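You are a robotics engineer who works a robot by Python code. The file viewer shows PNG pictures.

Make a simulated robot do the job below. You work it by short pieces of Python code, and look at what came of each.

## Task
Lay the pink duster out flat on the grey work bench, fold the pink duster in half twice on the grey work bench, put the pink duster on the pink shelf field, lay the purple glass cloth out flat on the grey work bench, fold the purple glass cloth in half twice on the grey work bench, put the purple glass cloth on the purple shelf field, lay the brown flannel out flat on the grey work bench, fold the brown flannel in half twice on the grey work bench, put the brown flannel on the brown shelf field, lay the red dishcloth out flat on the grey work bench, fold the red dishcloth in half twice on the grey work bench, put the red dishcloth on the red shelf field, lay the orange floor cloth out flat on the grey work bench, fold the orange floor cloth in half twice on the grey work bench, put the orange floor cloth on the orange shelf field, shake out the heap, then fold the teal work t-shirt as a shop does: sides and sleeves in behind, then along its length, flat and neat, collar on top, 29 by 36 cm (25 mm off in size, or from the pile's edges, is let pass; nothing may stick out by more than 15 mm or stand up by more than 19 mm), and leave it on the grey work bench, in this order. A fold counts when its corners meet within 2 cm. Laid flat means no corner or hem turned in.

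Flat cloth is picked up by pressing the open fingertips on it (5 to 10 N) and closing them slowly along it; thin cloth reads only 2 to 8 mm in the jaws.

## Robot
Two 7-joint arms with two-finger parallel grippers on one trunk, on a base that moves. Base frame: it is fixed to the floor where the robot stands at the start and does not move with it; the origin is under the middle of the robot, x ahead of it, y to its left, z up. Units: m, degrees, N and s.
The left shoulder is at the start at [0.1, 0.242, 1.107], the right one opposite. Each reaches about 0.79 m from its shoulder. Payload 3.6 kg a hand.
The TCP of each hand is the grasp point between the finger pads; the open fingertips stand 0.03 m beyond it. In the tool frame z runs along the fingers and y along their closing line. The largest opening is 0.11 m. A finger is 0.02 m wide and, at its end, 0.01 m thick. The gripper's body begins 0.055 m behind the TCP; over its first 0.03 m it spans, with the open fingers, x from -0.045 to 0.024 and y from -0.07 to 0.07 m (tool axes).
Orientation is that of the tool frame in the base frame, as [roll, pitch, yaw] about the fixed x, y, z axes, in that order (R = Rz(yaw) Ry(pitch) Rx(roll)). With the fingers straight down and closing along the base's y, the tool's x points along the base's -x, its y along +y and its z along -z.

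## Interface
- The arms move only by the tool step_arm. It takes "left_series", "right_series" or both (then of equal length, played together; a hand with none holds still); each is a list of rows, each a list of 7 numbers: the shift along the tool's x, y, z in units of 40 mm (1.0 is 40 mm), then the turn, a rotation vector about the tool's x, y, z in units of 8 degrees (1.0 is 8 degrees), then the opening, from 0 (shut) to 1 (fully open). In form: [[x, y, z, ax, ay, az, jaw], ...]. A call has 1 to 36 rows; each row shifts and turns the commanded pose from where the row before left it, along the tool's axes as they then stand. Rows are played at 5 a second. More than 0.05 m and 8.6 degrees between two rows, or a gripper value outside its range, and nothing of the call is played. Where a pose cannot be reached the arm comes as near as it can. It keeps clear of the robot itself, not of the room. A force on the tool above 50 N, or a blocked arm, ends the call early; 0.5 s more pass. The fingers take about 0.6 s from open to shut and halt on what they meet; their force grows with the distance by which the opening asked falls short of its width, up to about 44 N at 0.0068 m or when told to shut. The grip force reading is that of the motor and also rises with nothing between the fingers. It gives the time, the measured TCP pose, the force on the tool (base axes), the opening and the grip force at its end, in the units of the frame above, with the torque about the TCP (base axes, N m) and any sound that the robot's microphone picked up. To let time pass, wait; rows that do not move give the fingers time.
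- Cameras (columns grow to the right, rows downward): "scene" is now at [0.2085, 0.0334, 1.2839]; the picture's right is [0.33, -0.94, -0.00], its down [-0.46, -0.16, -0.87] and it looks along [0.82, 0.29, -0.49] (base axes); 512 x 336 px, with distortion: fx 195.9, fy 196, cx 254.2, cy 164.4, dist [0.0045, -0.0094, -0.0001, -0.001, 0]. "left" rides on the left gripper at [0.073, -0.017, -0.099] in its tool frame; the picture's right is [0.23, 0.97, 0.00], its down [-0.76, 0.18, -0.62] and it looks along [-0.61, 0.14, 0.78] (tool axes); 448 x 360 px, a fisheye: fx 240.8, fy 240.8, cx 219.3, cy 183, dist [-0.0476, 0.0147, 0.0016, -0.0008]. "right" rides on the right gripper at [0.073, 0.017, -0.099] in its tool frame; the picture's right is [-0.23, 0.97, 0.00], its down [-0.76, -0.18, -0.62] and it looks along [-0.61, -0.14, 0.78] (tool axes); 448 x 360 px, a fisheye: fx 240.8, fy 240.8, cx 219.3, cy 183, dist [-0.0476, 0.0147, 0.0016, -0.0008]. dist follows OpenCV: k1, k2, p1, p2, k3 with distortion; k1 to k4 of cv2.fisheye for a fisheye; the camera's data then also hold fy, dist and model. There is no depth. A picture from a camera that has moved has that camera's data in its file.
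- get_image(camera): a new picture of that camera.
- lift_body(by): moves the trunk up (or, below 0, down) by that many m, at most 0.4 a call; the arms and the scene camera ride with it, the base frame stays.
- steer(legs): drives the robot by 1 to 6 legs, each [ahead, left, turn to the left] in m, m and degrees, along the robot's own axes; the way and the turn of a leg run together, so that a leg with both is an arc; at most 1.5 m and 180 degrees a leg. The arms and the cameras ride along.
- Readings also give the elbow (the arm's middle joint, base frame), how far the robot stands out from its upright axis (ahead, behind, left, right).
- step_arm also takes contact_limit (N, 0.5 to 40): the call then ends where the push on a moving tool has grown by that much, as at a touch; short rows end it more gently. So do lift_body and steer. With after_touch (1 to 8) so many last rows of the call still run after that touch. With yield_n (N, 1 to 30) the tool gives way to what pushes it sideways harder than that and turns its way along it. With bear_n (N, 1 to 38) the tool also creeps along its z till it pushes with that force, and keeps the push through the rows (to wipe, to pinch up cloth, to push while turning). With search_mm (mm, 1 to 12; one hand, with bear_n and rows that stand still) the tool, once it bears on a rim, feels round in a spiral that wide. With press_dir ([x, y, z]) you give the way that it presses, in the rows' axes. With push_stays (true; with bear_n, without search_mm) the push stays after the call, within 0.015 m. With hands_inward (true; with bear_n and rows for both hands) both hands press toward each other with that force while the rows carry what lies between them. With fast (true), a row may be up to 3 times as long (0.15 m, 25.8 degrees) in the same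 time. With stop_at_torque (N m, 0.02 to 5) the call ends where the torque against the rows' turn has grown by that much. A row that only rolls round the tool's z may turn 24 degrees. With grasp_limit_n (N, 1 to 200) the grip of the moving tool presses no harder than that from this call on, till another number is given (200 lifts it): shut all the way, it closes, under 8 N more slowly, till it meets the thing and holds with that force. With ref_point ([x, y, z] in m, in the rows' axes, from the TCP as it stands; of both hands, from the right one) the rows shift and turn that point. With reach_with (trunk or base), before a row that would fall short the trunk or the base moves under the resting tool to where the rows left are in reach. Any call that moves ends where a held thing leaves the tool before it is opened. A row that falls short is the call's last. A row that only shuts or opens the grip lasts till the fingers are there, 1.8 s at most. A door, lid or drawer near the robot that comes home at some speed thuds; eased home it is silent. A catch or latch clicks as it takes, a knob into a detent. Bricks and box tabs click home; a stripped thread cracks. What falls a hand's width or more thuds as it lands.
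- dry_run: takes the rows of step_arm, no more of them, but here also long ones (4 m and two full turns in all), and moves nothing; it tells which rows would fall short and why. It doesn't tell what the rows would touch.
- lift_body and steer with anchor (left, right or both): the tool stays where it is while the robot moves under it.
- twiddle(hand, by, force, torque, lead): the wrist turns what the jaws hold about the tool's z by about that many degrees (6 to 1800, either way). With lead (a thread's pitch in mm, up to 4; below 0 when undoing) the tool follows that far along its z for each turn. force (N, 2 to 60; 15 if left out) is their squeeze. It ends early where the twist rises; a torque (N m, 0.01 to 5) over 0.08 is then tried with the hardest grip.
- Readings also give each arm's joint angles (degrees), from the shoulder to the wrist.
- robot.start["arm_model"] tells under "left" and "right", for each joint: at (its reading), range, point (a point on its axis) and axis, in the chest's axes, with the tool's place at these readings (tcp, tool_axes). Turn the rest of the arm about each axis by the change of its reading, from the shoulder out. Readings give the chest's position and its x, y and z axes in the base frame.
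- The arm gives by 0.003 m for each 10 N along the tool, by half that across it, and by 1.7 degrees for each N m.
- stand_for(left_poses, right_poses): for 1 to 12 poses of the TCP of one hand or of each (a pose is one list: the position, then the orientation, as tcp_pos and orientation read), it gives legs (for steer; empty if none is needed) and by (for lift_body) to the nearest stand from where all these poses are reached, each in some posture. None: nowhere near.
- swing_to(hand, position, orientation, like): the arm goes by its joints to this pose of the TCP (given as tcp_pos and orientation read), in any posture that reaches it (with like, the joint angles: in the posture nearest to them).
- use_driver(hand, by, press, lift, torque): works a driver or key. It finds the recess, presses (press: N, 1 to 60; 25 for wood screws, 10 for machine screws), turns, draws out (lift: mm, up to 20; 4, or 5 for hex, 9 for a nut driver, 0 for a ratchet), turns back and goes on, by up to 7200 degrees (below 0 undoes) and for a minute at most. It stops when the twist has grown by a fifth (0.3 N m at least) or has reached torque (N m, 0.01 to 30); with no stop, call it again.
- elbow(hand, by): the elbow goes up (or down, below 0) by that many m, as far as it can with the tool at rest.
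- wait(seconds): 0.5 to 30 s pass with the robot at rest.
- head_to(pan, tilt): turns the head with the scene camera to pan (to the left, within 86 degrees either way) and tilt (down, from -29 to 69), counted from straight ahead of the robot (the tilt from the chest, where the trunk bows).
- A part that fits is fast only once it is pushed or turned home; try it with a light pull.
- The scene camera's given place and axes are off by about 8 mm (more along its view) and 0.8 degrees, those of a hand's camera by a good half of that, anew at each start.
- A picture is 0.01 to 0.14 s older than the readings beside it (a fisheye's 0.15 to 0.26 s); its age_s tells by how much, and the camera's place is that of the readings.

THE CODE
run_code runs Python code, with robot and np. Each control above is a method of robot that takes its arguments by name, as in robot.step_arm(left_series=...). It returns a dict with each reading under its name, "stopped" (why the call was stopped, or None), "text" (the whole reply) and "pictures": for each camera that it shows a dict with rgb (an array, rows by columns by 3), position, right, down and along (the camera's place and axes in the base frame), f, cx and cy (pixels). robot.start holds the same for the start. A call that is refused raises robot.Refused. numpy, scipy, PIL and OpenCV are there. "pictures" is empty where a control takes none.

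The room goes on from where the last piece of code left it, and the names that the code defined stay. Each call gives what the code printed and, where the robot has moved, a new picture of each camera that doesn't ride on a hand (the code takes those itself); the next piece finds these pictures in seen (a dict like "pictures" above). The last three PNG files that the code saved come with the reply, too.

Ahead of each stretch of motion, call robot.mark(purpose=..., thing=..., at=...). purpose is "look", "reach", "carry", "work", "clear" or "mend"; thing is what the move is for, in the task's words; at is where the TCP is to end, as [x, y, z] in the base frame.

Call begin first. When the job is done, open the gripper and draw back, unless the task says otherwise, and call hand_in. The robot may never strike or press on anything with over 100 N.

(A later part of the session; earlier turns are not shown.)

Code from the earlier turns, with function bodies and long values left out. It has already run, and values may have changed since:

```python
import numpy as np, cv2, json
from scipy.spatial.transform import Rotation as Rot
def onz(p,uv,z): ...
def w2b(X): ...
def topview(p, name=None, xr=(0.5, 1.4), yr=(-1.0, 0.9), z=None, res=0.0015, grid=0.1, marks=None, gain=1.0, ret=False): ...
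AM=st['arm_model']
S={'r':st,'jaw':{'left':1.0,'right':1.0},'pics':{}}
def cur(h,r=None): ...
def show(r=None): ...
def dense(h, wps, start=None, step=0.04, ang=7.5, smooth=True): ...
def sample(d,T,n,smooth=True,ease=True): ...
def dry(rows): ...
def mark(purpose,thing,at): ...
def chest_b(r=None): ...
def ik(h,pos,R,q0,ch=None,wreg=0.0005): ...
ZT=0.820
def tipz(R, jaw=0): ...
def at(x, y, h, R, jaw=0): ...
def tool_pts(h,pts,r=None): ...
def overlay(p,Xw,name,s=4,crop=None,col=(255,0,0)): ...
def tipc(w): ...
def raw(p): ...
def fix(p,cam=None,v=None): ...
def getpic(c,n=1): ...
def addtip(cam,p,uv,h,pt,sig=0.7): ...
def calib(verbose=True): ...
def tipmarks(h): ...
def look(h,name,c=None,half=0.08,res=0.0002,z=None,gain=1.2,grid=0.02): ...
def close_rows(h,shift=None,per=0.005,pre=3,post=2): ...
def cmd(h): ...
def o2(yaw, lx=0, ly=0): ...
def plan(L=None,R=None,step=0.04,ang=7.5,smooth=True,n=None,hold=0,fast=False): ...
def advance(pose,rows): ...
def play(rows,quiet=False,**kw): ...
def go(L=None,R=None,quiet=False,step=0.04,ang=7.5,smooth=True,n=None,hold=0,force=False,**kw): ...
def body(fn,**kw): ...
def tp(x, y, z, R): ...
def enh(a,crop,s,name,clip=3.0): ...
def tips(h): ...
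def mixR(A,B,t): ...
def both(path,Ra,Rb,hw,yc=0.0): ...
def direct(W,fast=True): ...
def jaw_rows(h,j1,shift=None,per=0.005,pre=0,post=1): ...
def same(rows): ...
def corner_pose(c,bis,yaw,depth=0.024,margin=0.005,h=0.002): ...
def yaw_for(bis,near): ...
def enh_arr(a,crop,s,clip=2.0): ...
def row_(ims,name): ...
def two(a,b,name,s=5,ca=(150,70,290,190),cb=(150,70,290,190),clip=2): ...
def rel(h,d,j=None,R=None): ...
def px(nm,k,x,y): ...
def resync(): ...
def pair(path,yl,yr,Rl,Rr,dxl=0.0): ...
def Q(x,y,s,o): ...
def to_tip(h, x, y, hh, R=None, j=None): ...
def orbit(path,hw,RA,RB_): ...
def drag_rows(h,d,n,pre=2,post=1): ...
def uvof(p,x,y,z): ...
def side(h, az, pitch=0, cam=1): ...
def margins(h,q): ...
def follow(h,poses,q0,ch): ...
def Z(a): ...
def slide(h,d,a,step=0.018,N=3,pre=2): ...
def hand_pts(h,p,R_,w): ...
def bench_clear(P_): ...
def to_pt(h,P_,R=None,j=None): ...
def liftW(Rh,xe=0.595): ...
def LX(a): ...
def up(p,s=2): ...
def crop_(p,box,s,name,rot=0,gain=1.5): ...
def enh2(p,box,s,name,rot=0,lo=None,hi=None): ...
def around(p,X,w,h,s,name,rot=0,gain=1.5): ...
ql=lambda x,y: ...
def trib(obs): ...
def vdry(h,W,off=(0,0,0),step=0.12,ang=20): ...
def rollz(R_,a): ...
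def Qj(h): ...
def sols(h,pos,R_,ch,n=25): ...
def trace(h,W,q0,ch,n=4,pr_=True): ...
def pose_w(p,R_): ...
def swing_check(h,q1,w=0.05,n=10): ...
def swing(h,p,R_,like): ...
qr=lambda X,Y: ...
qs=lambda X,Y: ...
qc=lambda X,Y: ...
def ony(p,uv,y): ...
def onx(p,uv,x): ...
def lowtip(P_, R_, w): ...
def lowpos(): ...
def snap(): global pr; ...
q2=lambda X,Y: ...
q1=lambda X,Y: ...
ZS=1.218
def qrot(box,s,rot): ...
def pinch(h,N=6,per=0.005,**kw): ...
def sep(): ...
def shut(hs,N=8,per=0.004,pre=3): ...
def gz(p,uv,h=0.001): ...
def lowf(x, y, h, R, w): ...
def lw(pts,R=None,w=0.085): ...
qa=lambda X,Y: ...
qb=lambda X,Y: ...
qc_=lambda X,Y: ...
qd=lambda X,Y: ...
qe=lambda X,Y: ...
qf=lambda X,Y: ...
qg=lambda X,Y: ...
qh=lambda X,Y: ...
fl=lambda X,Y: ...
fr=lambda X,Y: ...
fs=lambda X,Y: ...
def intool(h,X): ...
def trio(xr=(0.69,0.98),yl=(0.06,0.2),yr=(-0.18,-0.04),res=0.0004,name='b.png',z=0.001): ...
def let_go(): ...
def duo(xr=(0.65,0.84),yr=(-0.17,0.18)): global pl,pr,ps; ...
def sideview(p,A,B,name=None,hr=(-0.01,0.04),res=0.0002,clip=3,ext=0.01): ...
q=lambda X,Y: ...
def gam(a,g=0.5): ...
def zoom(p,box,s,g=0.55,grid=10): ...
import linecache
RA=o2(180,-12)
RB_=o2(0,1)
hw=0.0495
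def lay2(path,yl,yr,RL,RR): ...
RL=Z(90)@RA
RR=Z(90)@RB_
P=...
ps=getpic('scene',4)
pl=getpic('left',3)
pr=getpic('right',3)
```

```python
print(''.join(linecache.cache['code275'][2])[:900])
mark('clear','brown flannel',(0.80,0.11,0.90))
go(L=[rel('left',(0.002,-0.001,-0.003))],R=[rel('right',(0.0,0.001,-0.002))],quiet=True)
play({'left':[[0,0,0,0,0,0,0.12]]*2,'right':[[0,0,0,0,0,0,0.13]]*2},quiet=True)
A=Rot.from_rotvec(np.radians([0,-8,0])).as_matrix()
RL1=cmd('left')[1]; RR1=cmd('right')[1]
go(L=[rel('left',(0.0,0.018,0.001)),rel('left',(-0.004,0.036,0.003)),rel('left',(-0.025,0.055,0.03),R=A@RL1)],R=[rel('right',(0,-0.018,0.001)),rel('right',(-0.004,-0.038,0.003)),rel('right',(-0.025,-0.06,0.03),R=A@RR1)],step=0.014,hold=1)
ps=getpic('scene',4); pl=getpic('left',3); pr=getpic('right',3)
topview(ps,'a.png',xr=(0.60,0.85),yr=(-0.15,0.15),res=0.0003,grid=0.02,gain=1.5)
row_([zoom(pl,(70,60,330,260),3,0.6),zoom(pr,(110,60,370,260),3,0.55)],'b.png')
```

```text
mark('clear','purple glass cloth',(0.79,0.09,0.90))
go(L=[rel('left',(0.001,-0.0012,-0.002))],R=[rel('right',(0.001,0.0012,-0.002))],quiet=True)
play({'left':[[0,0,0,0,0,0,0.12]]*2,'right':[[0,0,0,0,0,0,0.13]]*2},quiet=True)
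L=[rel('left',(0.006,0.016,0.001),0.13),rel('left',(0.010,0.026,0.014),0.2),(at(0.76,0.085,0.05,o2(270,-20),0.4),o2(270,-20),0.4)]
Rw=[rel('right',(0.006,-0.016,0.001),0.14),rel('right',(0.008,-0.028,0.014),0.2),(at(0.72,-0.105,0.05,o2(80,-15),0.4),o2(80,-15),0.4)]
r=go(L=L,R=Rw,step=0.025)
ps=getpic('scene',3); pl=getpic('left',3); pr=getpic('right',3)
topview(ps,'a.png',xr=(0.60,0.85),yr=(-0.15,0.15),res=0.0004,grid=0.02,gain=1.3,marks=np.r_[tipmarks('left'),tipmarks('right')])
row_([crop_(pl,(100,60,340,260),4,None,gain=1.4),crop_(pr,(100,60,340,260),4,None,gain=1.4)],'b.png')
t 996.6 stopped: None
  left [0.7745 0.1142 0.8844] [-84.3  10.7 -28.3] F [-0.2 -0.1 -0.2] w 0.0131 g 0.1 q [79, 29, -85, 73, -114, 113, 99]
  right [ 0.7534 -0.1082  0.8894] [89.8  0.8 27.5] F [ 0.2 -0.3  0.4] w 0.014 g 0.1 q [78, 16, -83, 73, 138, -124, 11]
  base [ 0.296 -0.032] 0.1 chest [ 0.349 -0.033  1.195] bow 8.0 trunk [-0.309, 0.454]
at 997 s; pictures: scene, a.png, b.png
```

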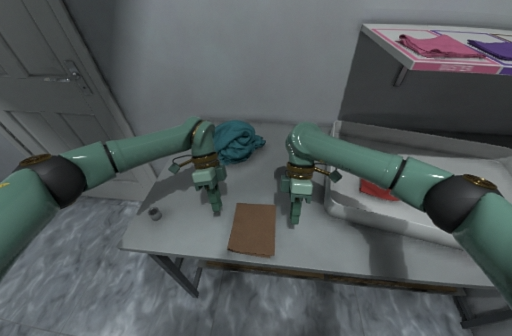

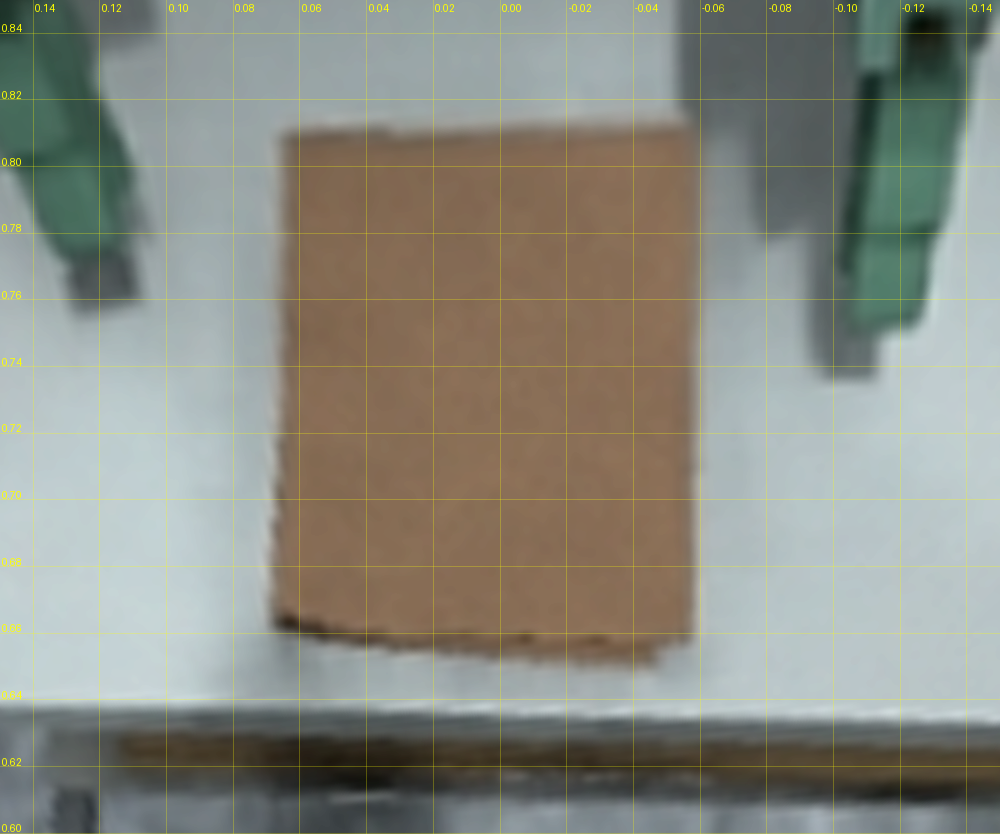

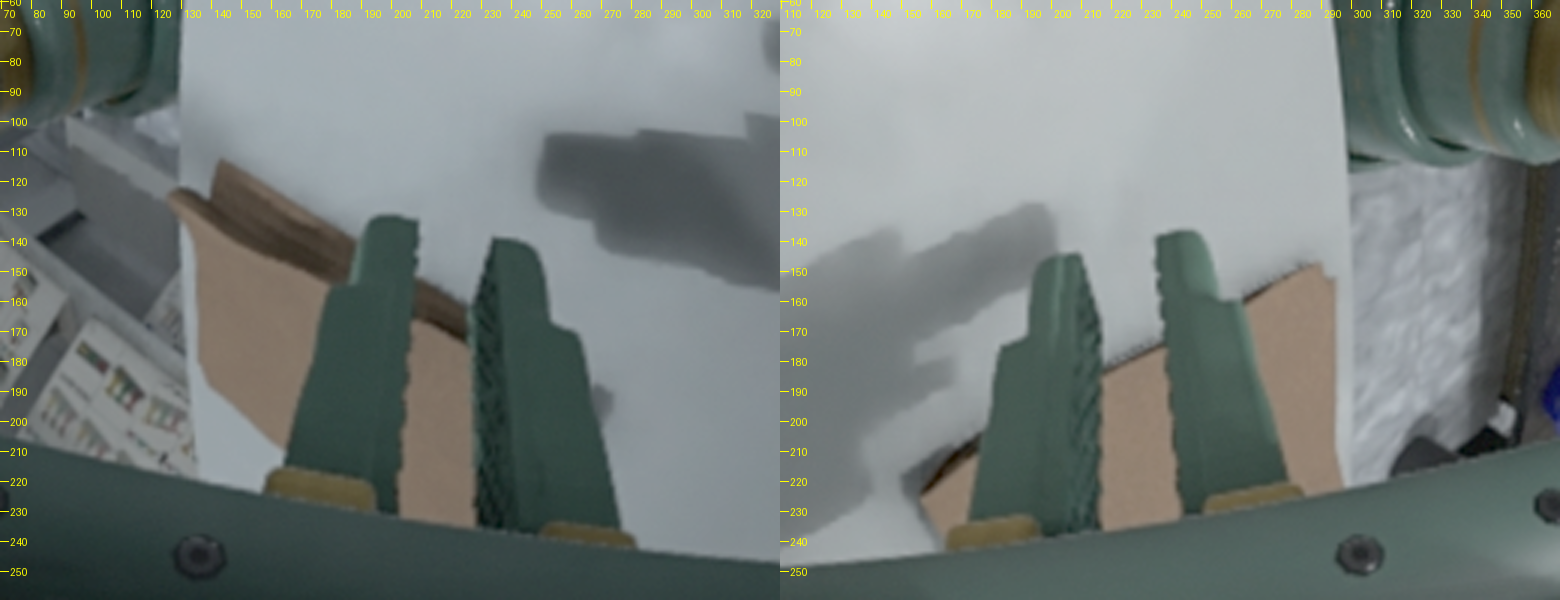

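```python
pl=getpic('left',8); ps=getpic('scene',8); pr=getpic('right',6)
zoom(pl,(115,100,235,200),10,0.6).save('a.png'); zoom(ps,(220,195,285,262),14,0.6).save('b.png')
sideview(pl,(0.65,0.066),(0.82,0.066),'c.png',hr=(-0.02,0.05),res=0.00015)
for h in (0.0,0.01,0.015,0.02,0.025,0.03): print(h,gz(pl,[(126,123),(143,113)],h).round(4))
```

```text
0.0 [[0.6356 0.0381 0.82  ]
 [0.6618 0.064  0.82  ]]
0.01 [[0.6471 0.0498 0.83  ]
 [0.6714 0.0739 0.83  ]]
0.015 [[0.6528 0.0557 0.835 ]
 [0.6762 0.0789 0.835 ]]
0.02 [[0.6585 0.0616 0.84  ]
 [0.681  0.0838 0.84  ]]
0.025 [[0.6642 0.0674 0.845 ]
 [0.6858 0.0888 0.845 ]]
0.03 [[0.67   0.0733 0.85  ]
 [0.6905 0.0937 0.85  ]]
at 997 s; pictures: a.png, b.png, c.png
```

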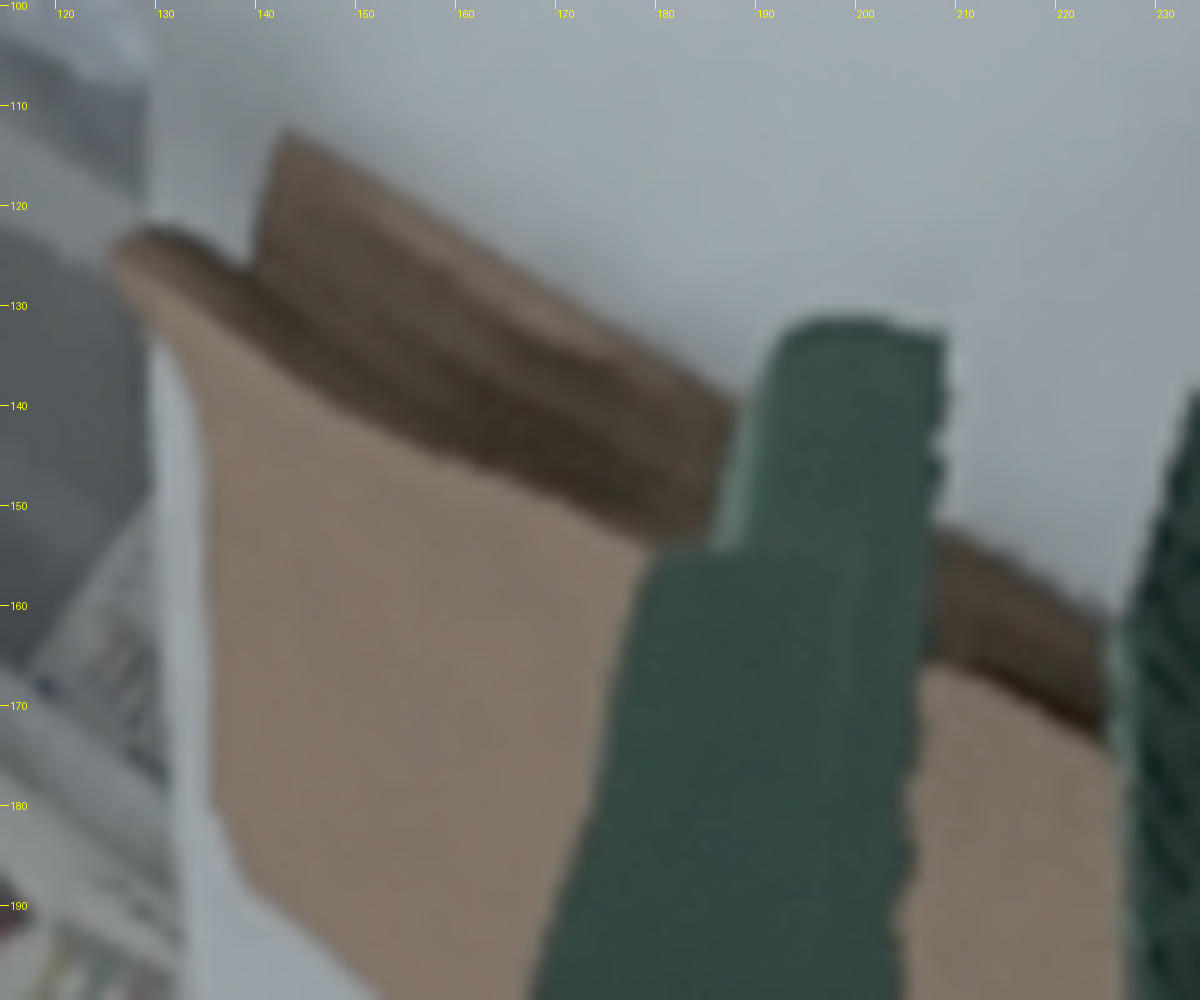

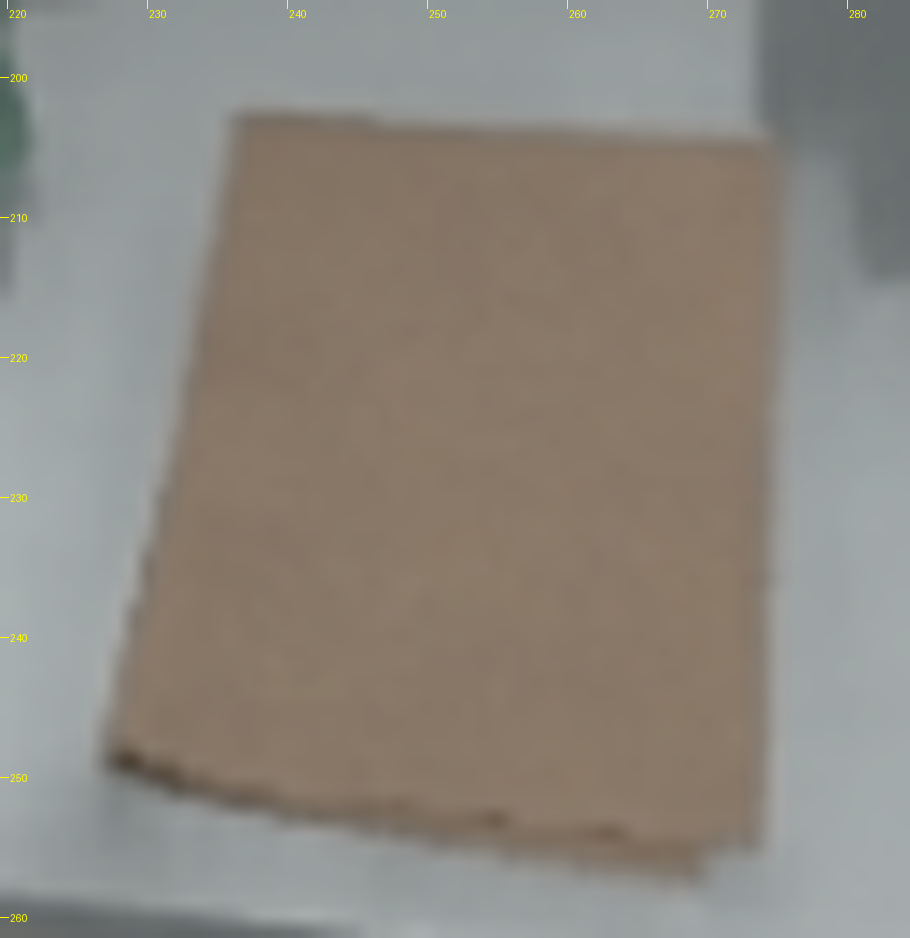

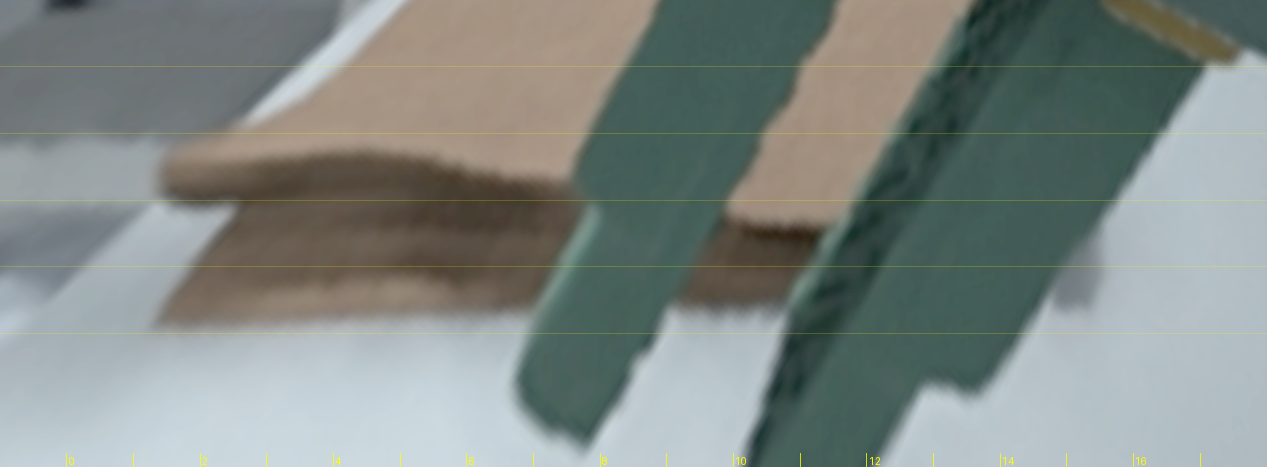

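```python
print(np.array(AM['right']['range']).T, np.array(AM['left']['range']).T)
print(chest_b())
def chest_at(bx,by,hd,z):
    R_=Z(hd); return (np.array([bx,by,z])+R_@np.array([0.025,0,0]),R_)
def shelf_path(yc,az,vaz,ey,ex=0.962,pitch=40,k=1.0):
    Rf=side('right',az,pitch,-1); E=np.array([ex,yc+ey]); v=np.array([np.cos(np.radians(vaz)),np.sin(np.radians(vaz))])
    return [(tp(*(E+v*s*k),ZS+h*k,Rf),Rf,0) for s,h in[(0.115,0.17),(0.118,0.13),(0.066,0.066),(0.004,0.019)]]+[(tp(*E,ZS+0.0145,side('right',az,27,-1)),side('right',az,27,-1),0),(tp(*(E-0.06*np.array([np.cos(np.radians(az)),np.sin(np.radians(az))])),ZS+0.02,side('right',az,27,-1)),side('right',az,27,-1),0)]
for k in range(283,288):
    pass
q_side=None
ch=chest_b()
q,e=ik('right',tp(0.62,-0.02,0.824,side('right',45,25,-1)),side('right',45,25,-1),[60,30,-80,110,100,-60,100],ch); print(q.round(),e)
```

```text
[[ -66.  -23. -147.    2. -164. -164. -172.]
 [ 170.  147.  147.  144.  164.  164.  172.]] [[ -66.  -23. -147.    2. -164. -164. -172.]
 [ 170.  147.  147.  144.  164.  164.  172.]]
(array([ 0.34918034, -0.03284237,  1.1953    ]), array([[ 9.90171339e-01, -8.66809221e-04,  1.39735997e-01],
       [ 8.53863311e-04,  1.00003084e+00,  1.76379011e-04],
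       [-1.39800000e-01,  0.00000000e+00,  9.90200000e-01]]))
[  74.   21. -138.  128.   -9.  -91.   46.] 2.3783787982611296e-06
at 997 s; pictures: none, as the robot has not moved
```

```python
Rs=side('right',45,25,-1); j=0.08/0.11
Rm=mixR(o2(100),Rs,0.35); Rm2=mixR(o2(100),Rs,0.75)
Rw=[cur('right')+(0,),(tp(0.675,-0.10,0.895,Rm),Rm,0.4),(tp(0.615,-0.085,0.85,Rm2),Rm2,0.4),(tp(0.585,-0.08,0.825,Rs),Rs,0.5),(tp(0.572,-0.075,0.811,Rs),Rs,j),(tp(0.62,-0.02,0.824,Rs),Rs,0),(tp(0.77,-0.08,1.03,side('right',30,35,-1)),side('right',30,35,-1),0)]
o=trace('right',Rw,S['r']['right_joint angles'],ch); q1=o[-1][0]
for name,yc in(('brown',-0.734),('red',-0.905),('orange',-1.076)):
  for az,vaz,ey in((22,39,-0.055),(-30,-44,0.045)):
    for (bx,by,hd,z) in((0.296,-0.32,0,1.45),(0.34,-0.36,-20,1.45)):
        print(name,az,bx,by,hd)
        c2=chest_at(bx,by,hd,z); W=[(c2[0]+c2[1]@np.array([0.42,-0.05,-0.16]),c2[1]@side('right',30,35,-1),0)]+shelf_path(yc,az,vaz,ey)
        o=trace('right',W,q1,c2,pr_=False); print('   ',[round(e,3) for q,e in o],o[2][0].round(),o[-1][0].round())
```

```text
[  78   16  -83   73  138 -124   11] e 0.000 elbow [ 0.66 -0.33  1.09]
   [  65   35  -79  135   80 -110   17] e 0.000 elbow [ 0.6  -0.43  1.05]
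   [ 29  46 -80 142  13 -77 -11] e 0.009 elbow [ 0.46 -0.48  0.97]
   [ 19  52 -85 134 -32 -49  -5] e 0.000 elbow [ 0.41 -0.5   0.98]
   [ 17  50 -86 131 -37 -49  -3] e 0.000 elbow [ 0.4  -0.5   0.97]
   [ 25  39 -85 128 -20 -55 -12] e 0.000 elbow [ 0.45 -0.45  0.94]
   [  57   34  -57  138   58 -103   -8] e 0.000 elbow [ 0.59 -0.43  1.03]
brown 22 0.296 -0.32 0
    [np.float64(0.0), np.float64(0.0), np.float64(0.0), np.float64(0.0), np.float64(0.0), np.float64(0.0), np.float64(0.0)] [  85.   29.  -43.   24.   96.  -72. -109.] [  31.   64.  -23.   74.  116.  -46. -123.]
brown 22 0.34 -0.36 -20
    [np.float64(0.0), np.float64(0.023), np.float64(0.022), np.float64(0.013), np.float64(0.0), np.float64(0.0), np.float64(0.0)] [  91.   -3.  -26.    5.   76.  -65. -117.] [  43.   24.  -12.   71.   87.  -72. -113.]
brown -30 0.296 -0.32 0
    [np.float64(0.0), np.float64(0.0), np.float64(0.0), np.float64(0.0), np.float64(0.0), np.float64(0.0), np.float64(0.0)] [ 79.  30. -49.  46.  50. -79. -29.] [  46.   42.  -52.  104.   32. -102.   16.]
brown -30 0.34 -0.36 -20
    [np.float64(0.0), np.float64(0.006), np.float64(0.006), np.float64(0.028), np.float64(0.063), np.float64(0.081), np.float64(0.129)] [ 91.  -7. -58.  11.  49. -61. -39.] [ 80. -21. -90.   4.  58. -66. -11.]
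red 22 0.296 -0.32 0
    [np.float64(0.0), np.float64(0.067), np.float64(0.065), np.float64(0.06), np.float64(0.051), np.float64(0.046), np.float64(0.04)] [  91.   34.   12.    4.   50.  -73. -134.] [  70.   50.   29.    4.   74.  -83. -157.]
red 22 0.34 -0.36 -20
    [np.float64(0.0), np.float64(0.081), np.float64(0.078), np.float64(0.07), np.float64(0.057), np.float64(0.048), np.float64(0.04)] [  83.   10.   -6.   19.   62.  -73. -122.] [  71.   20.   43.   19.   53.  -85. -150.]
red -30 0.296 -0.32 0
    [np.float64(0.0), np.float64(0.03), np.float64(0.032), np.float64(0.022), np.float64(0.061), np.float64(0.089), np.float64(0.14)] [ 90.  37. -78.  19.  78. -51. -59.] [ 82.  21. -88.   4.  77. -53. -45.]
red -30 0.34 -0.36 -20
    [np.float64(0.0), np.float64(0.049), np.float64(0.06), np.float64(0.046), np.float64(0.041), np.float64(0.066), np.float64(0.116)] [  91.    6. -105.    4.  108.  -45.  -65.] [  82.   -6. -117.    4.   86.  -50.  -27.]
orange 22 0.296 -0.32 0
    [np.float64(0.0), np.float64(0.155), np.float64(0.154), np.float64(0.153), np.float64(0.156), np.float64(0.16), np.float64(0.157)] [  89.   44.   10.    4.   53.  -70. -144.] [  68.   56.   13.    4.   91.  -81. -160.]
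orange 22 0.34 -0.36 -20
    [np.float64(0.0), np.float64(0.162), np.float64(0.158), np.float64(0.153), np.float64(0.148), np.float64(0.147), np.float64(0.142)] [  82.   19.    3.   19.   56.  -72. -132.] [  68.   29.   36.   19.   58.  -80. -153.]
orange -30 0.296 -0.32 0
    [np.float64(0.0), np.float64(0.118), np.float64(0.153), np.float64(0.138), np.float64(0.076), np.float64(0.01), np.float64(0.0)] [  87.   50. -109.   19.  123.  -34.  -83.] [  90.   69. -114.   65.   36.  -26.   -3.]
orange -30 0.34 -0.36 -20
    [np.float64(0.0), np.float64(0.148), np.float64(0.163), np.float64(0.148), np.float64(0.088), np.float64(0.028), np.float64(0.0)] [ 85.  18. -95.   4. 114. -39. -86.] [  90.   41. -116.   62.   37.  -30.    2.]
at 997 s; pictures: none, as the robot has not moved
```

```python
print(robot.start['stands out'],robot.start['chest position'],robot.start['chest axes'])
print(robot.start['text'][:3000])
pl=getpic('left',3); pr=getpic('right',3); ps=getpic('scene',3)
row_([zoom(pl,(0,0,448,360),2,0.6,grid=50),zoom(pr,(0,0,448,360),2,0.6,grid=50)],'a.png')
zoom(ps,(0,0,512,336),3,0.6,grid=50).save('b.png')
```

```text
[0.414, 0.324, 0.48, 0.4] [0.0819, -0.0005, 1.1099] [[0.9746, 0.0, -0.224], [0.0, 1.0, -0.0001], [0.224, 0.0001, 0.9746]]
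clock: 0.0
left_tcp_pos: [0.2314, 0.1661, 1.1751]
left_orientation: [179.9, -0.1, -179.9]
left_force: [-1.0, 0.1, -0.6]
left_wrist_torque: [0.01, -0.02, 0.02]
left_grip_width: 0.1098
left_finger_force: 0.1
left_joint angles: [128.1, 35.4, -47.3, 131.5, -90.3, 145.2, -121.3]
left_elbow: [0.3319, 0.404, 1.2387]
right_tcp_pos: [0.2801, -0.0592, 1.1478]
right_orientation: [179.9, -0.2, -180.0]
right_force: [-0.7, -0.3, -0.1]
right_wrist_torque: [-0.03, 0.01, -0.02]
right_grip_width: 0.1098
right_finger_force: 0.0
right_joint angles: [138.1, 22.7, -72.6, 121.2, -86.2, 119.1, -114.0]
right_elbow: [0.3415, -0.3334, 1.2869]
trunk travel left (down, up): [-0.224, 0.539]
robot x, y, heading: [0.0032, -0.0001, 0.0]
stands out: [0.414, 0.324, 0.48, 0.4]
chest position: [0.0819, -0.0005, 1.1099]
chest axes: [[0.9746, 0.0, -0.224], [0.0, 1.0, -0.0001], [0.224, 0.0001, 0.9746]]
head pan, tilt: [19.5, 29.2]
at 997 s; pictures: a.png, b.png
```

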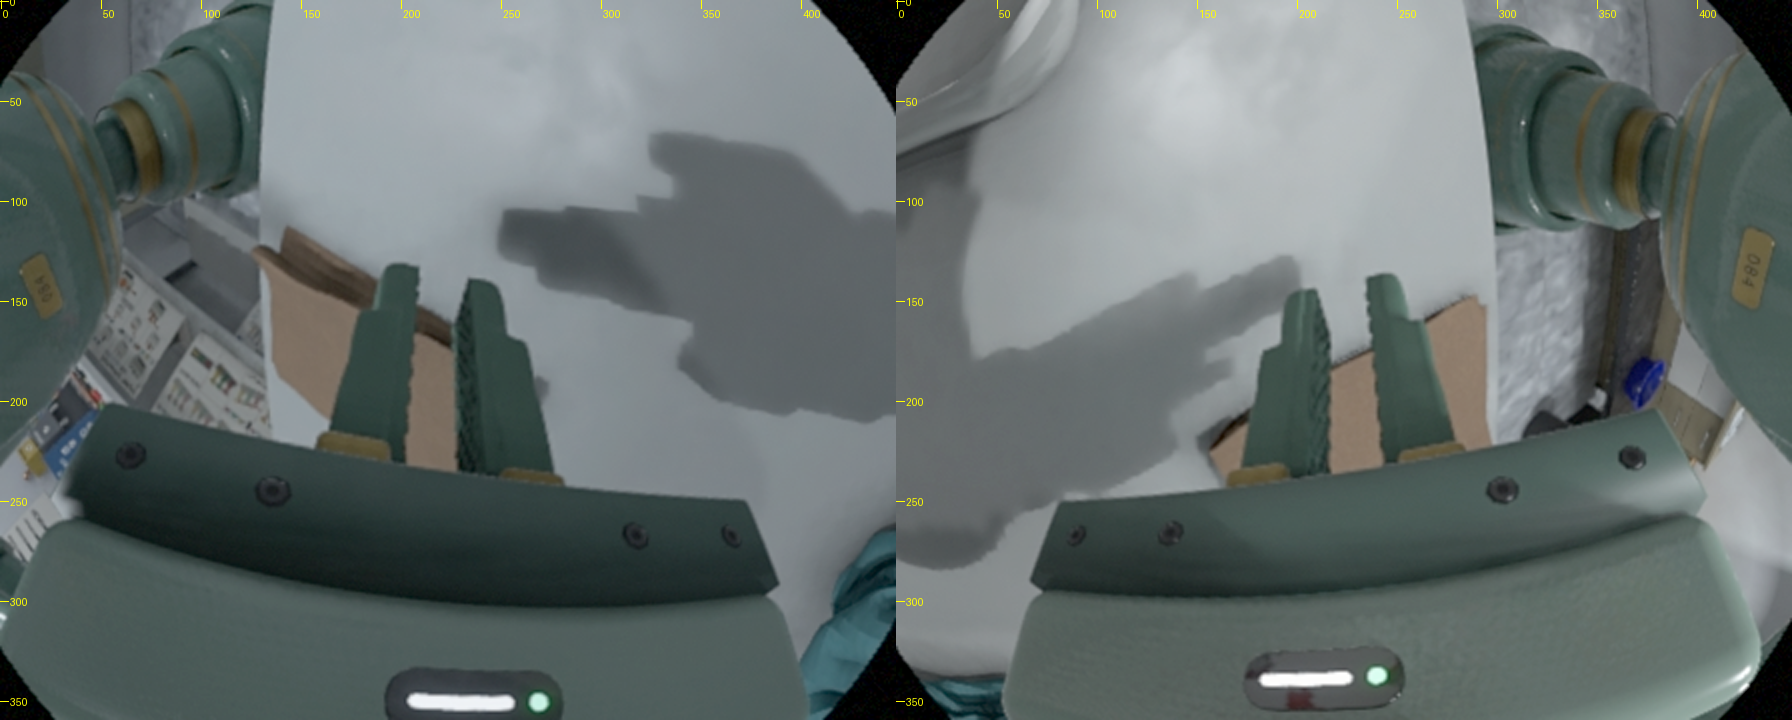

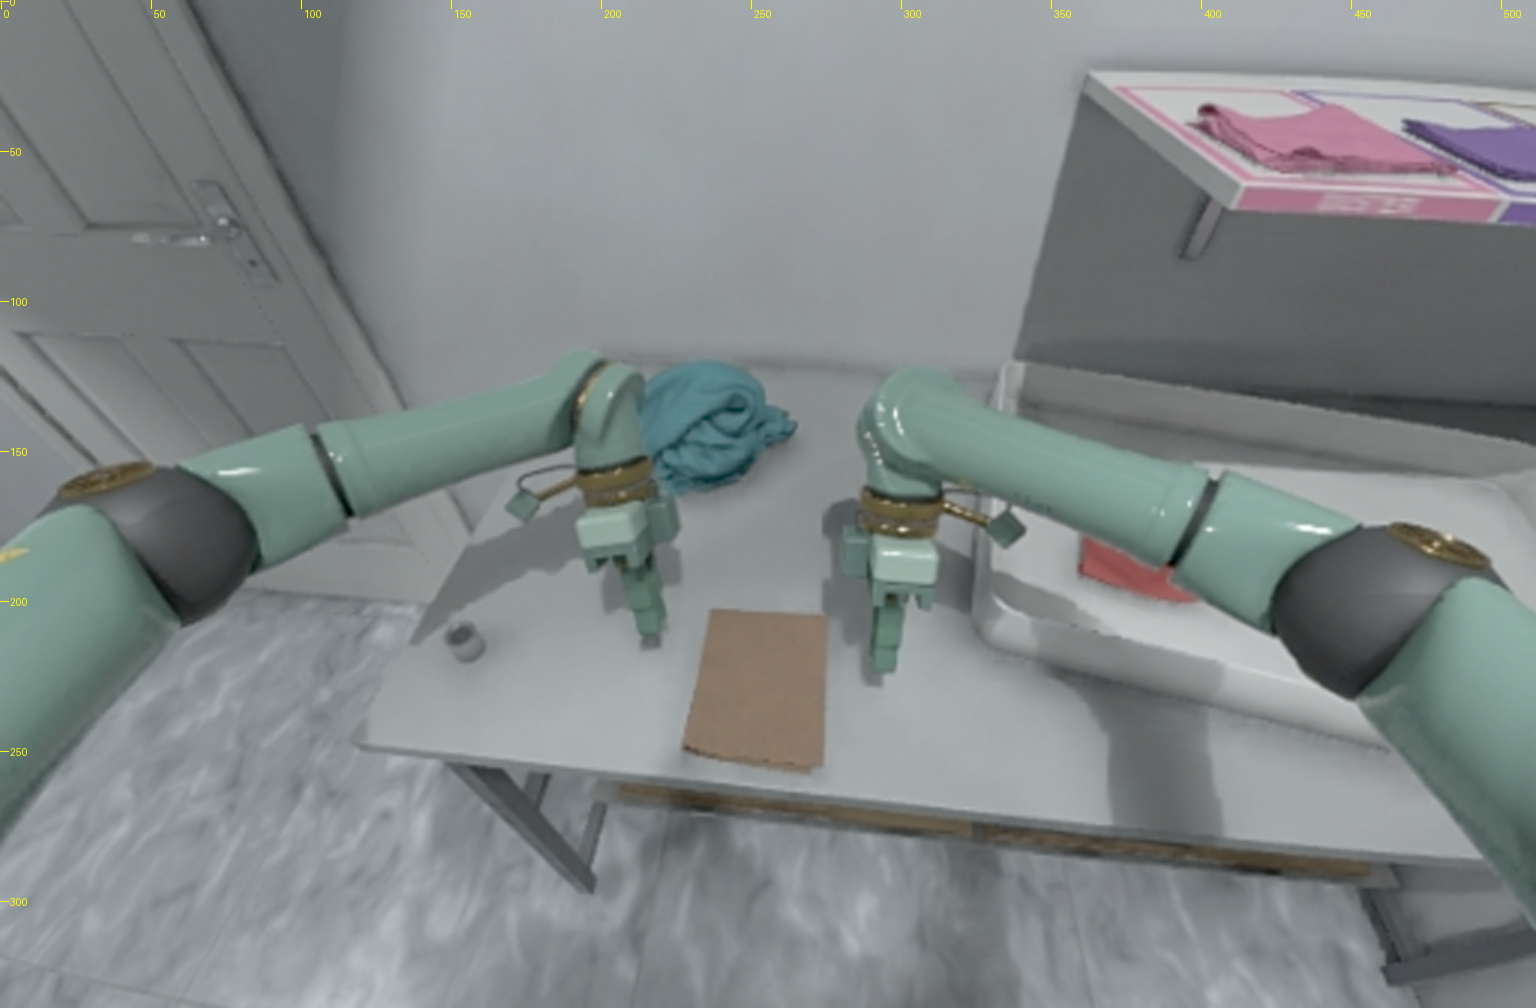

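```python
for uv in[(197,297),(463,327),(200,269),(464,294),(206,265),(456,291)]:
    print(uv,[w2b(onz(ps,np.array([uv],float),z))[0][:2].round(3).tolist() for z in (0,0.1,0.2,0.3,0.5)])
print(AM['right']['point'][0] if 'point' in AM['right'] else AM['right'].keys())
```

```text
(197, 297) [[0.689, 0.335], [0.672, 0.308], [0.655, 0.281], [0.638, 0.255], [0.604, 0.201]]
(463, 327) [[0.662, -1.132], [0.647, -1.05], [0.632, -0.968], [0.617, -0.886], [0.587, -0.722]]
(200, 269) [[0.838, 0.36], [0.81, 0.331], [0.782, 0.303], [0.754, 0.274], [0.698, 0.217]]
(464, 294) [[0.826, -1.233], [0.799, -1.143], [0.772, -1.054], [0.745, -0.964], [0.691, -0.785]]
(206, 265) [[0.864, 0.328], [0.834, 0.302], [0.804, 0.276], [0.774, 0.249], [0.715, 0.197]]
(456, 291) [[0.84, -1.193], [0.812, -1.106], [0.784, -1.02], [0.756, -0.933], [0.699, -0.76]]
[0.0194, -0.1737, 0.0002]
at 997 s; pictures: none, as the robot has not moved
```

```python
def grip_path(K,az):
    Rs=side('right',az,25,-1); u=np.array([np.cos(np.radians(az)),np.sin(np.radians(az)),0]); j=0.08/0.11
    Rm=mixR(o2(100),Rs,0.35); Rm2=mixR(o2(100),Rs,0.75)
    G=np.array([K[0],K[1],0.811])+0.028*u
    return [(tp(0.675,K[1]-0.06,0.895,Rm),Rm,0.4),(tp(0.615,K[1]-0.047,0.85,Rm2),Rm2,0.4),(tp(*(G-0.065*u+[0,0,0.014]),Rs),Rs,0.5),(tp(*(G-0.07*u),Rs),Rs,j),(tp(*(G+0.0175*u),Rs),Rs,j)]
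for Ky in(-0.06,-0.10,-0.14):
    for az in(15,25,35,45):
        W=grip_path((0.602,Ky),az); print(Ky,az,vdry('right',W,step=0.04,ang=8)[:260])
```

```text
-0.06 15 right hand would fall short: row 9, 10, 11, 12, 13, 14, 15 (row 9: the arm would meet the robot's body; short by 0.018 m and 5.0 degrees; the last pose is in reach with the trunk moved by 0.05 m; with reach_with the robot looks for a place from which the rows 
-0.06 25 right hand would fall short: row 9, 10, 11, 12, 13, 14, 15 (row 9: joint 4 at its end (1 is at the shoulder); short by 0.022 m and 7.0 degrees; another posture of the arm reaches the last pose; with reach_with the robot looks for a place from which the rows ar
-0.06 35 right hand would fall short: row 9, 10, 11, 12 (row 9: joint 4 at its end (1 is at the shoulder); short by 0.026 m and 9.0 degrees; another posture of the arm reaches the last pose; with reach_with the robot looks for a place from which the rows are in reach)
-0.06 45 right hand would fall short: row 9, 10, 11, 12 (row 9: joint 4 at its end (1 is at the shoulder); short by 0.007 m and 2.0 degrees; another posture of the arm reaches the last pose; with reach_with the robot looks for a place from which the rows are in reach)
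-0.1 15 right hand would fall short: row 8, 9, 10, 11, 12, 13, 14, 15 (row 8: joint 4 at its end (1 is at the shoulder); short by 0.015 m and 4.0 degrees; another posture of the arm reaches the last pose; with reach_with the robot looks for a place from which the rows
-0.1 25 right hand would fall short: row 8, 9, 10, 11, 12, 13, 14 (row 8: joint 4 at its end (1 is at the shoulder); short by 0.016 m and 5.0 degrees; another posture of the arm reaches the last pose; with reach_with the robot looks for a place from which the rows are
-0.1 35 right hand would fall short: row 8, 9, 10, 11, 12, 13, 14 (row 8: joint 4 at its end (1 is at the shoulder); short by 0.015 m and 5.0 degrees; another posture of the arm reaches the last pose; with reach_with the robot looks for a place from which the rows are
-0.1 45 right hand would fall short: row 9, 10, 11, 12, 13, 14 (row 9: joint 4 at its end (1 is at the shoulder); short by 0.027 m and 8.0 degrees; another posture of the arm reaches the last pose; with reach_with the robot looks for a place from which the rows are in
-0.14 15 right hand would fall short: row 8, 9, 10, 11, 12, 13, 14, 15 (row 8: joint 4 at its end (1 is at the shoulder); short by 0.029 m and 9.0 degrees; another posture of the arm reaches the last pose; with reach_with the robot looks for a place from which the rows
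-0.14 25 right hand would fall short: row 8, 9, 10, 11, 12, 13, 14, 15 (row 8: joint 4 at its end (1 is at the shoulder); short by 0.028 m and 9.0 degrees; another posture of the arm reaches the last pose; with reach_with the robot looks for a place from which the rows
-0.14 35 right hand would fall short: row 8, 9, 10, 11, 12, 13, 14, 15 (row 8: joint 4 at its end (1 is at the shoulder); short by 0.026 m and 8.0 degrees; another posture of the arm reaches the last pose; with reach_with the robot looks for a place from which the rows
-0.14 45 right hand would fall short: row 8, 9, 10, 11, 12, 13, 14, 15 (row 8: joint 4 at its end (1 is at the shoulder); short by 0.007 m and 2.0 degrees; another posture of the arm reaches the last pose; with reach_with the robot looks for a place from which the rows
at 997 s; pictures: scene
```

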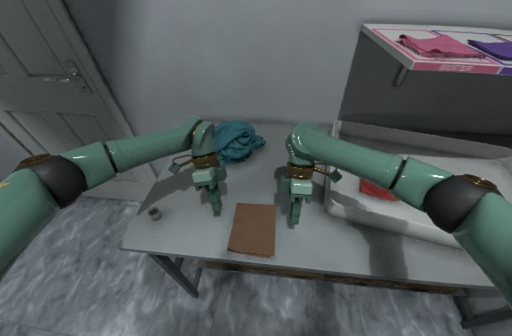

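```python
for dz in(0.08,0.12):
  for Ky in(-0.06,-0.10):
    for az in(15,25,35):
        W=grip_path((0.602,Ky),az); print(dz,Ky,az,vdry('right',W,off=(0.2*dz,0,-dz),step=0.04,ang=8)[:200])
```

```text
0.08 -0.06 15 every row is in reach
0.08 -0.06 25 every row is in reach
0.08 -0.06 35 every row is in reach
0.08 -0.1 15 every row is in reach
0.08 -0.1 25 every row is in reach
0.08 -0.1 35 every row is in reach
0.12 -0.06 15 every row is in reach
0.12 -0.06 25 every row is in reach
0.12 -0.06 35 every row is in reach
0.12 -0.1 15 every row is in reach
0.12 -0.1 25 every row is in reach
0.12 -0.1 35 every row is in reach
at 997 s; pictures: scene
```

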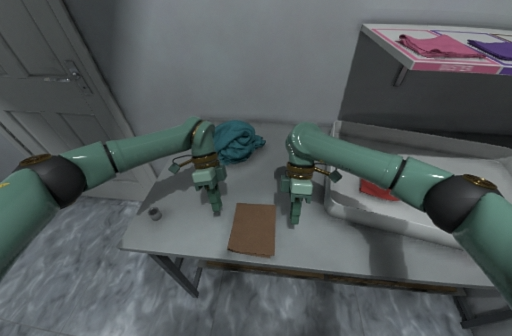

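```python
jl=0.05/0.11; RL=o2(210)
mark('reach','brown flannel',at(0.744,0.005,0.005,RL,jl))
body('lift_body',by=0.09); show()
K=(0.602,-0.06); az=13
Rs=side('right',az,25,-1); u=np.array([np.cos(np.radians(az)),np.sin(np.radians(az)),0]); j=0.08/0.11
Rm=mixR(o2(100),Rs,0.35); Rm2=mixR(o2(100),Rs,0.75)
Rw=[(tp(0.675,-0.12,0.905,Rm),Rm,0.4),(tp(0.605,-0.10,0.86,Rm2),Rm2,0.4),(tp(0.572,-0.08,0.83,Rs),Rs,0.5),(tp(0.562,-0.066,0.813,Rs),Rs,j)]
Lw=[(at(0.75,0.05,0.08,o2(240,-10),jl),o2(240,-10),jl),(at(0.745,0.01,0.045,RL,jl),RL,jl),(at(0.744,0.005,0.025,RL,jl),RL,jl),(at(0.744,0.005,0.012,RL,jl),RL,jl)]
rows=plan(L=Lw,R=Rw,step=0.035); print(len(rows['left']),dry(rows))
D=dense('right',Rw,start=cmd('right'),step=0.02,ang=5); 
print([bench_clear(hand_pts('right',p,R_,jj*0.11))[0] for p,R_,jj in sample(D,D[0],14,False)])
```

```text
t 998.3 stopped: None
  left [0.7764 0.1137 0.9729] [-84.3  10.7 -28.4] F [-0.3  0.5 -0.1] w 0.0131 g 0.0 q [80, 25, -92, 64, -107, 110, 95]
  right [ 0.7538 -0.107   0.9767] [89.8  0.7 27.5] F [-0.7  0.2  0.3] w 0.014 g 0.0 q [78, 13, -88, 65, 140, -121, 3]
  base [ 0.296 -0.032] 0.1 chest [ 0.327 -0.032  1.284] bow 4.3 trunk [-0.399, 0.364]
15 right hand would fall short: row 12, 13, 14, 15 (row 12: the arm would meet the robot's body; short by 0.01 m and 3.0 degrees; the last pose is in reach with the trunk moved by 0.05 m; with reach_with the robot looks for a place from which the rows are in reach)
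[0.1167, 0.1118, 0.1073, 0.1035, 0.0957, 0.0852, 0.0744, 0.0567, 0.0448, 0.0452, 0.0514, 0.0557, 0.0605, 0.0617]
at 998 s; pictures: scene
```

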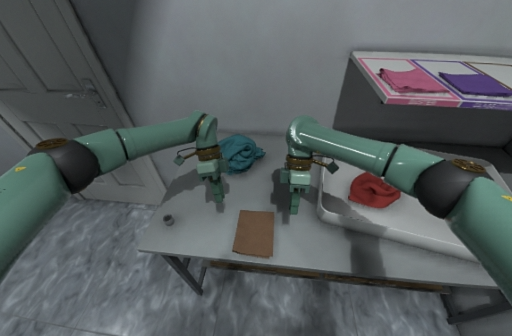

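```python
def rpath(Ky,az,xw=0.567):
    Rs=side('right',az,25,-1); j=0.08/0.11; u=np.array([np.cos(np.radians(az)),np.sin(np.radians(az)),0])
    Rm=mixR(o2(100),Rs,0.35); Rm2=mixR(o2(100),Rs,0.75)
    yw=Ky-(0.602-xw)*np.tan(np.radians(az))
    return [(tp(0.675,Ky-0.06,0.905,Rm),Rm,0.4),(tp(0.605,Ky-0.04,0.86,Rm2),Rm2,0.4),(tp(xw+0.008,yw-0.01,0.83,Rs),Rs,0.5),(tp(xw,yw,0.813,Rs),Rs,j)],Rs,u
for Ky in(-0.06,-0.08,-0.10):
    for az in(13,17,21):
        W,Rs,u=rpath(Ky,az); G=np.array([0.602,Ky,0.811])+0.045*u
        print(Ky,az,dry(plan(R=W+[(tp(*G,Rs),Rs,j)],step=0.035))[:150])
```

```text
-0.06 13 right hand would fall short: row 11, 12, 13 (row 11: the arm would meet the robot's body; short by 0.021 m and 6.0 degrees; another posture of the arm
-0.06 17 every row is in reach
-0.06 21 every row is in reach
-0.08 13 every row is in reach
-0.08 17 every row is in reach
-0.08 21 every row is in reach
-0.1 13 every row is in reach
-0.1 17 every row is in reach
-0.1 21 every row is in reach
at 998 s; pictures: scene
```

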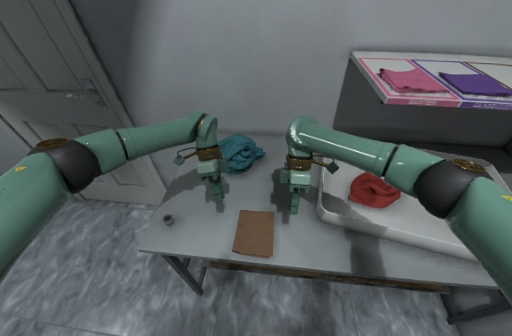

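```python
az=16; Rw,Rs,u=rpath(-0.08,az)
rows=plan(L=Lw,R=Rw,step=0.035); t=dry(rows); print(t); assert 'every row' in t
r=play(rows,quiet=True)
mark('work','brown flannel',at(0.705,-0.044,0.005,o2(195),jl))
slide('left',(-0.039,-0.049),-15,step=0.011,pre=4)
ps=getpic('scene',3); pl=getpic('left',2); pr=getpic('right',3)
topview(ps,'a.png',xr=(0.55,0.80),yr=(-0.18,0.12),res=0.0004,grid=0.02,gain=1.3,z=ZT+0.003,marks=np.r_[tipmarks('left'),tipmarks('right')])
crop_(pr,(100,30,400,260),4,'b.png',rot=-90,gain=1.5)
```

```text
every row is in reach
t 1004.4 stopped: None
  left [ 0.7048 -0.0456  0.8561] [-1.648e+02 -1.000e-01  2.000e-01] F [0.7 0.6 4.1] w 0.0501 g 0.1 q [73, 5, -107, 79, -132, 80, 73]
  right [ 0.5397 -0.0999  0.8279] [ 1.061e+02  1.000e-01 -6.480e+01] F [-0.6  0.7  0.1] w 0.08 g 0.2 q [29, 29, -114, 109, -22, -102, 48]
  base [ 0.296 -0.032] 0.1 chest [ 0.325 -0.032  1.286] bow 4.2 trunk [-0.399, 0.364]
at 1004 s; pictures: scene, a.png, b.png
```

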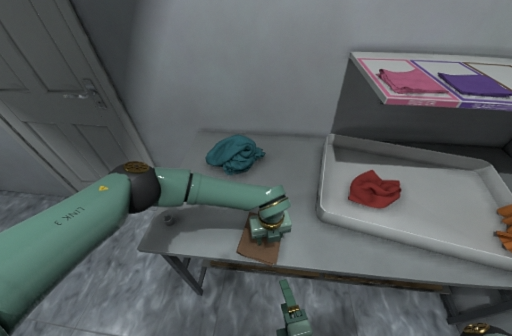

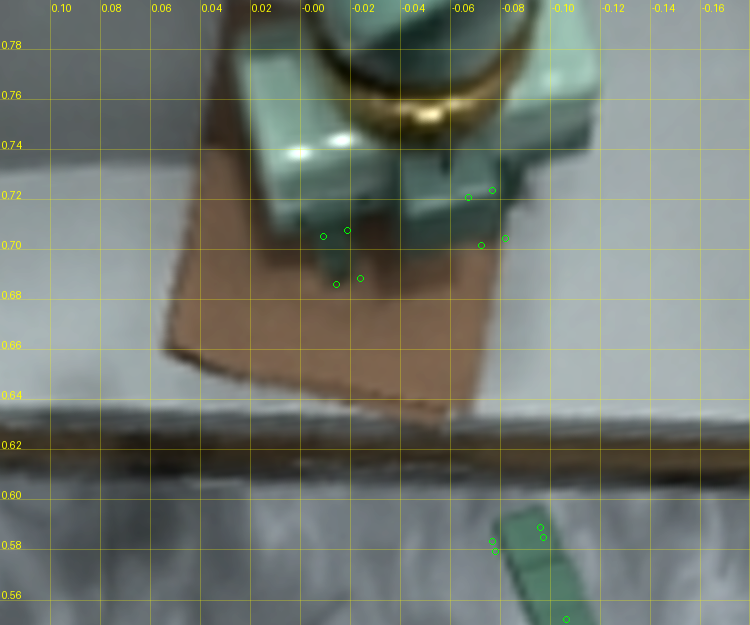

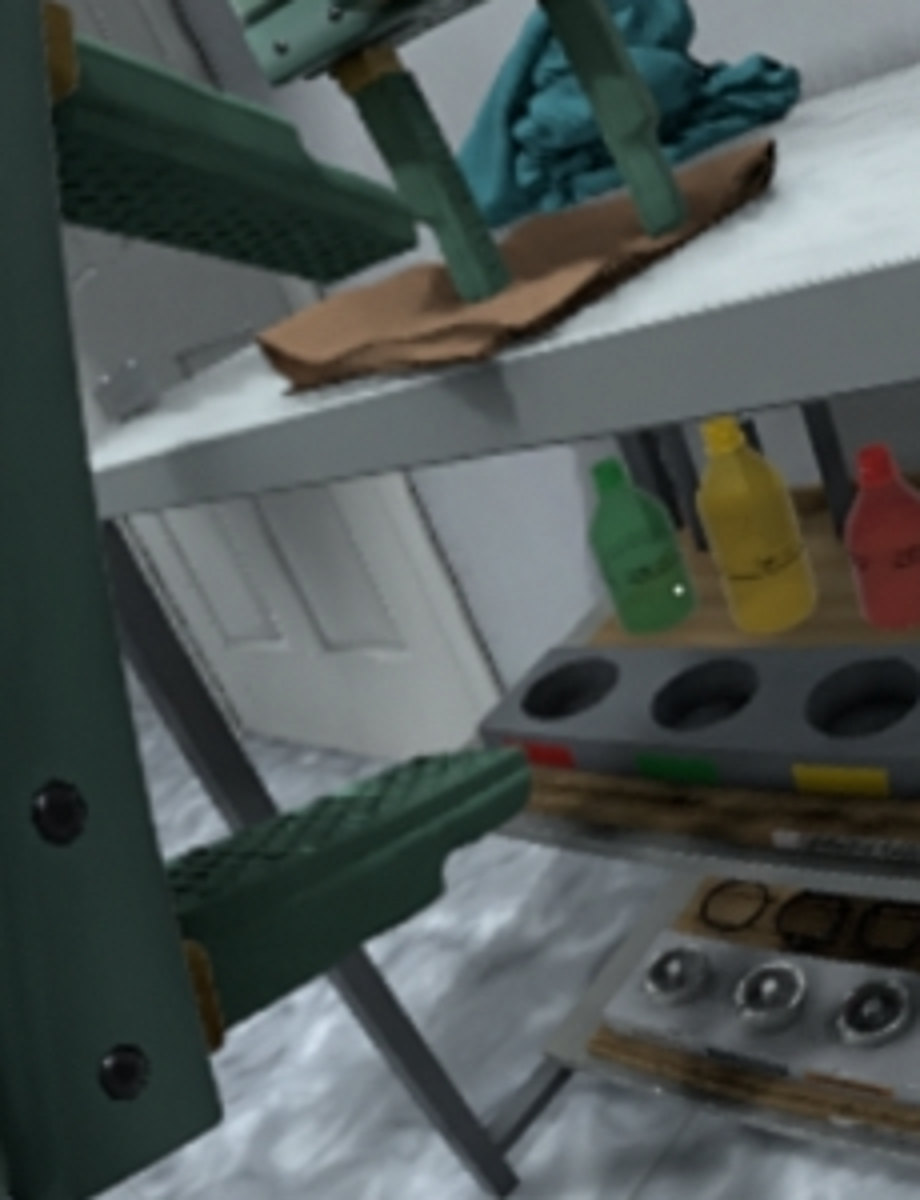

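```python
mark('work','brown flannel',at(0.675,-0.05,0.005,o2(191),jl))
S['cmd'].pop('left',None)
slide('left',(-0.028,-0.009),-3,step=0.009,pre=1,N=3.5)
ps=getpic('scene',3); pl=getpic('left',2); pr=getpic('right',3)
topview(ps,'a.png',xr=(0.55,0.80),yr=(-0.18,0.12),res=0.0004,grid=0.02,gain=1.3,z=ZT+0.003,marks=np.r_[tipmarks('left'),tipmarks('right')])
crop_(pr,(100,30,400,260),4,'b.png',rot=-90,gain=1.5)
```

```text
t 1005.7 stopped: None
  left [ 0.6763 -0.0538  0.8548] [-1.678e+02  1.000e-01  5.000e-01] F [2.3 0.  2.8] w 0.0502 g 0.1 q [72, 5, -109, 84, -134, 80, 76]
  right [ 0.5398 -0.1     0.8279] [ 1.061e+02  1.000e-01 -6.480e+01] F [-0.3  0.8 -0.2] w 0.08 g 0.1 q [29, 29, -114, 109, -22, -102, 48]
  base [ 0.296 -0.032] 0.1 chest [ 0.325 -0.032  1.286] bow 4.2 trunk [-0.399, 0.364]
at 1006 s; pictures: scene, a.png, b.png
```

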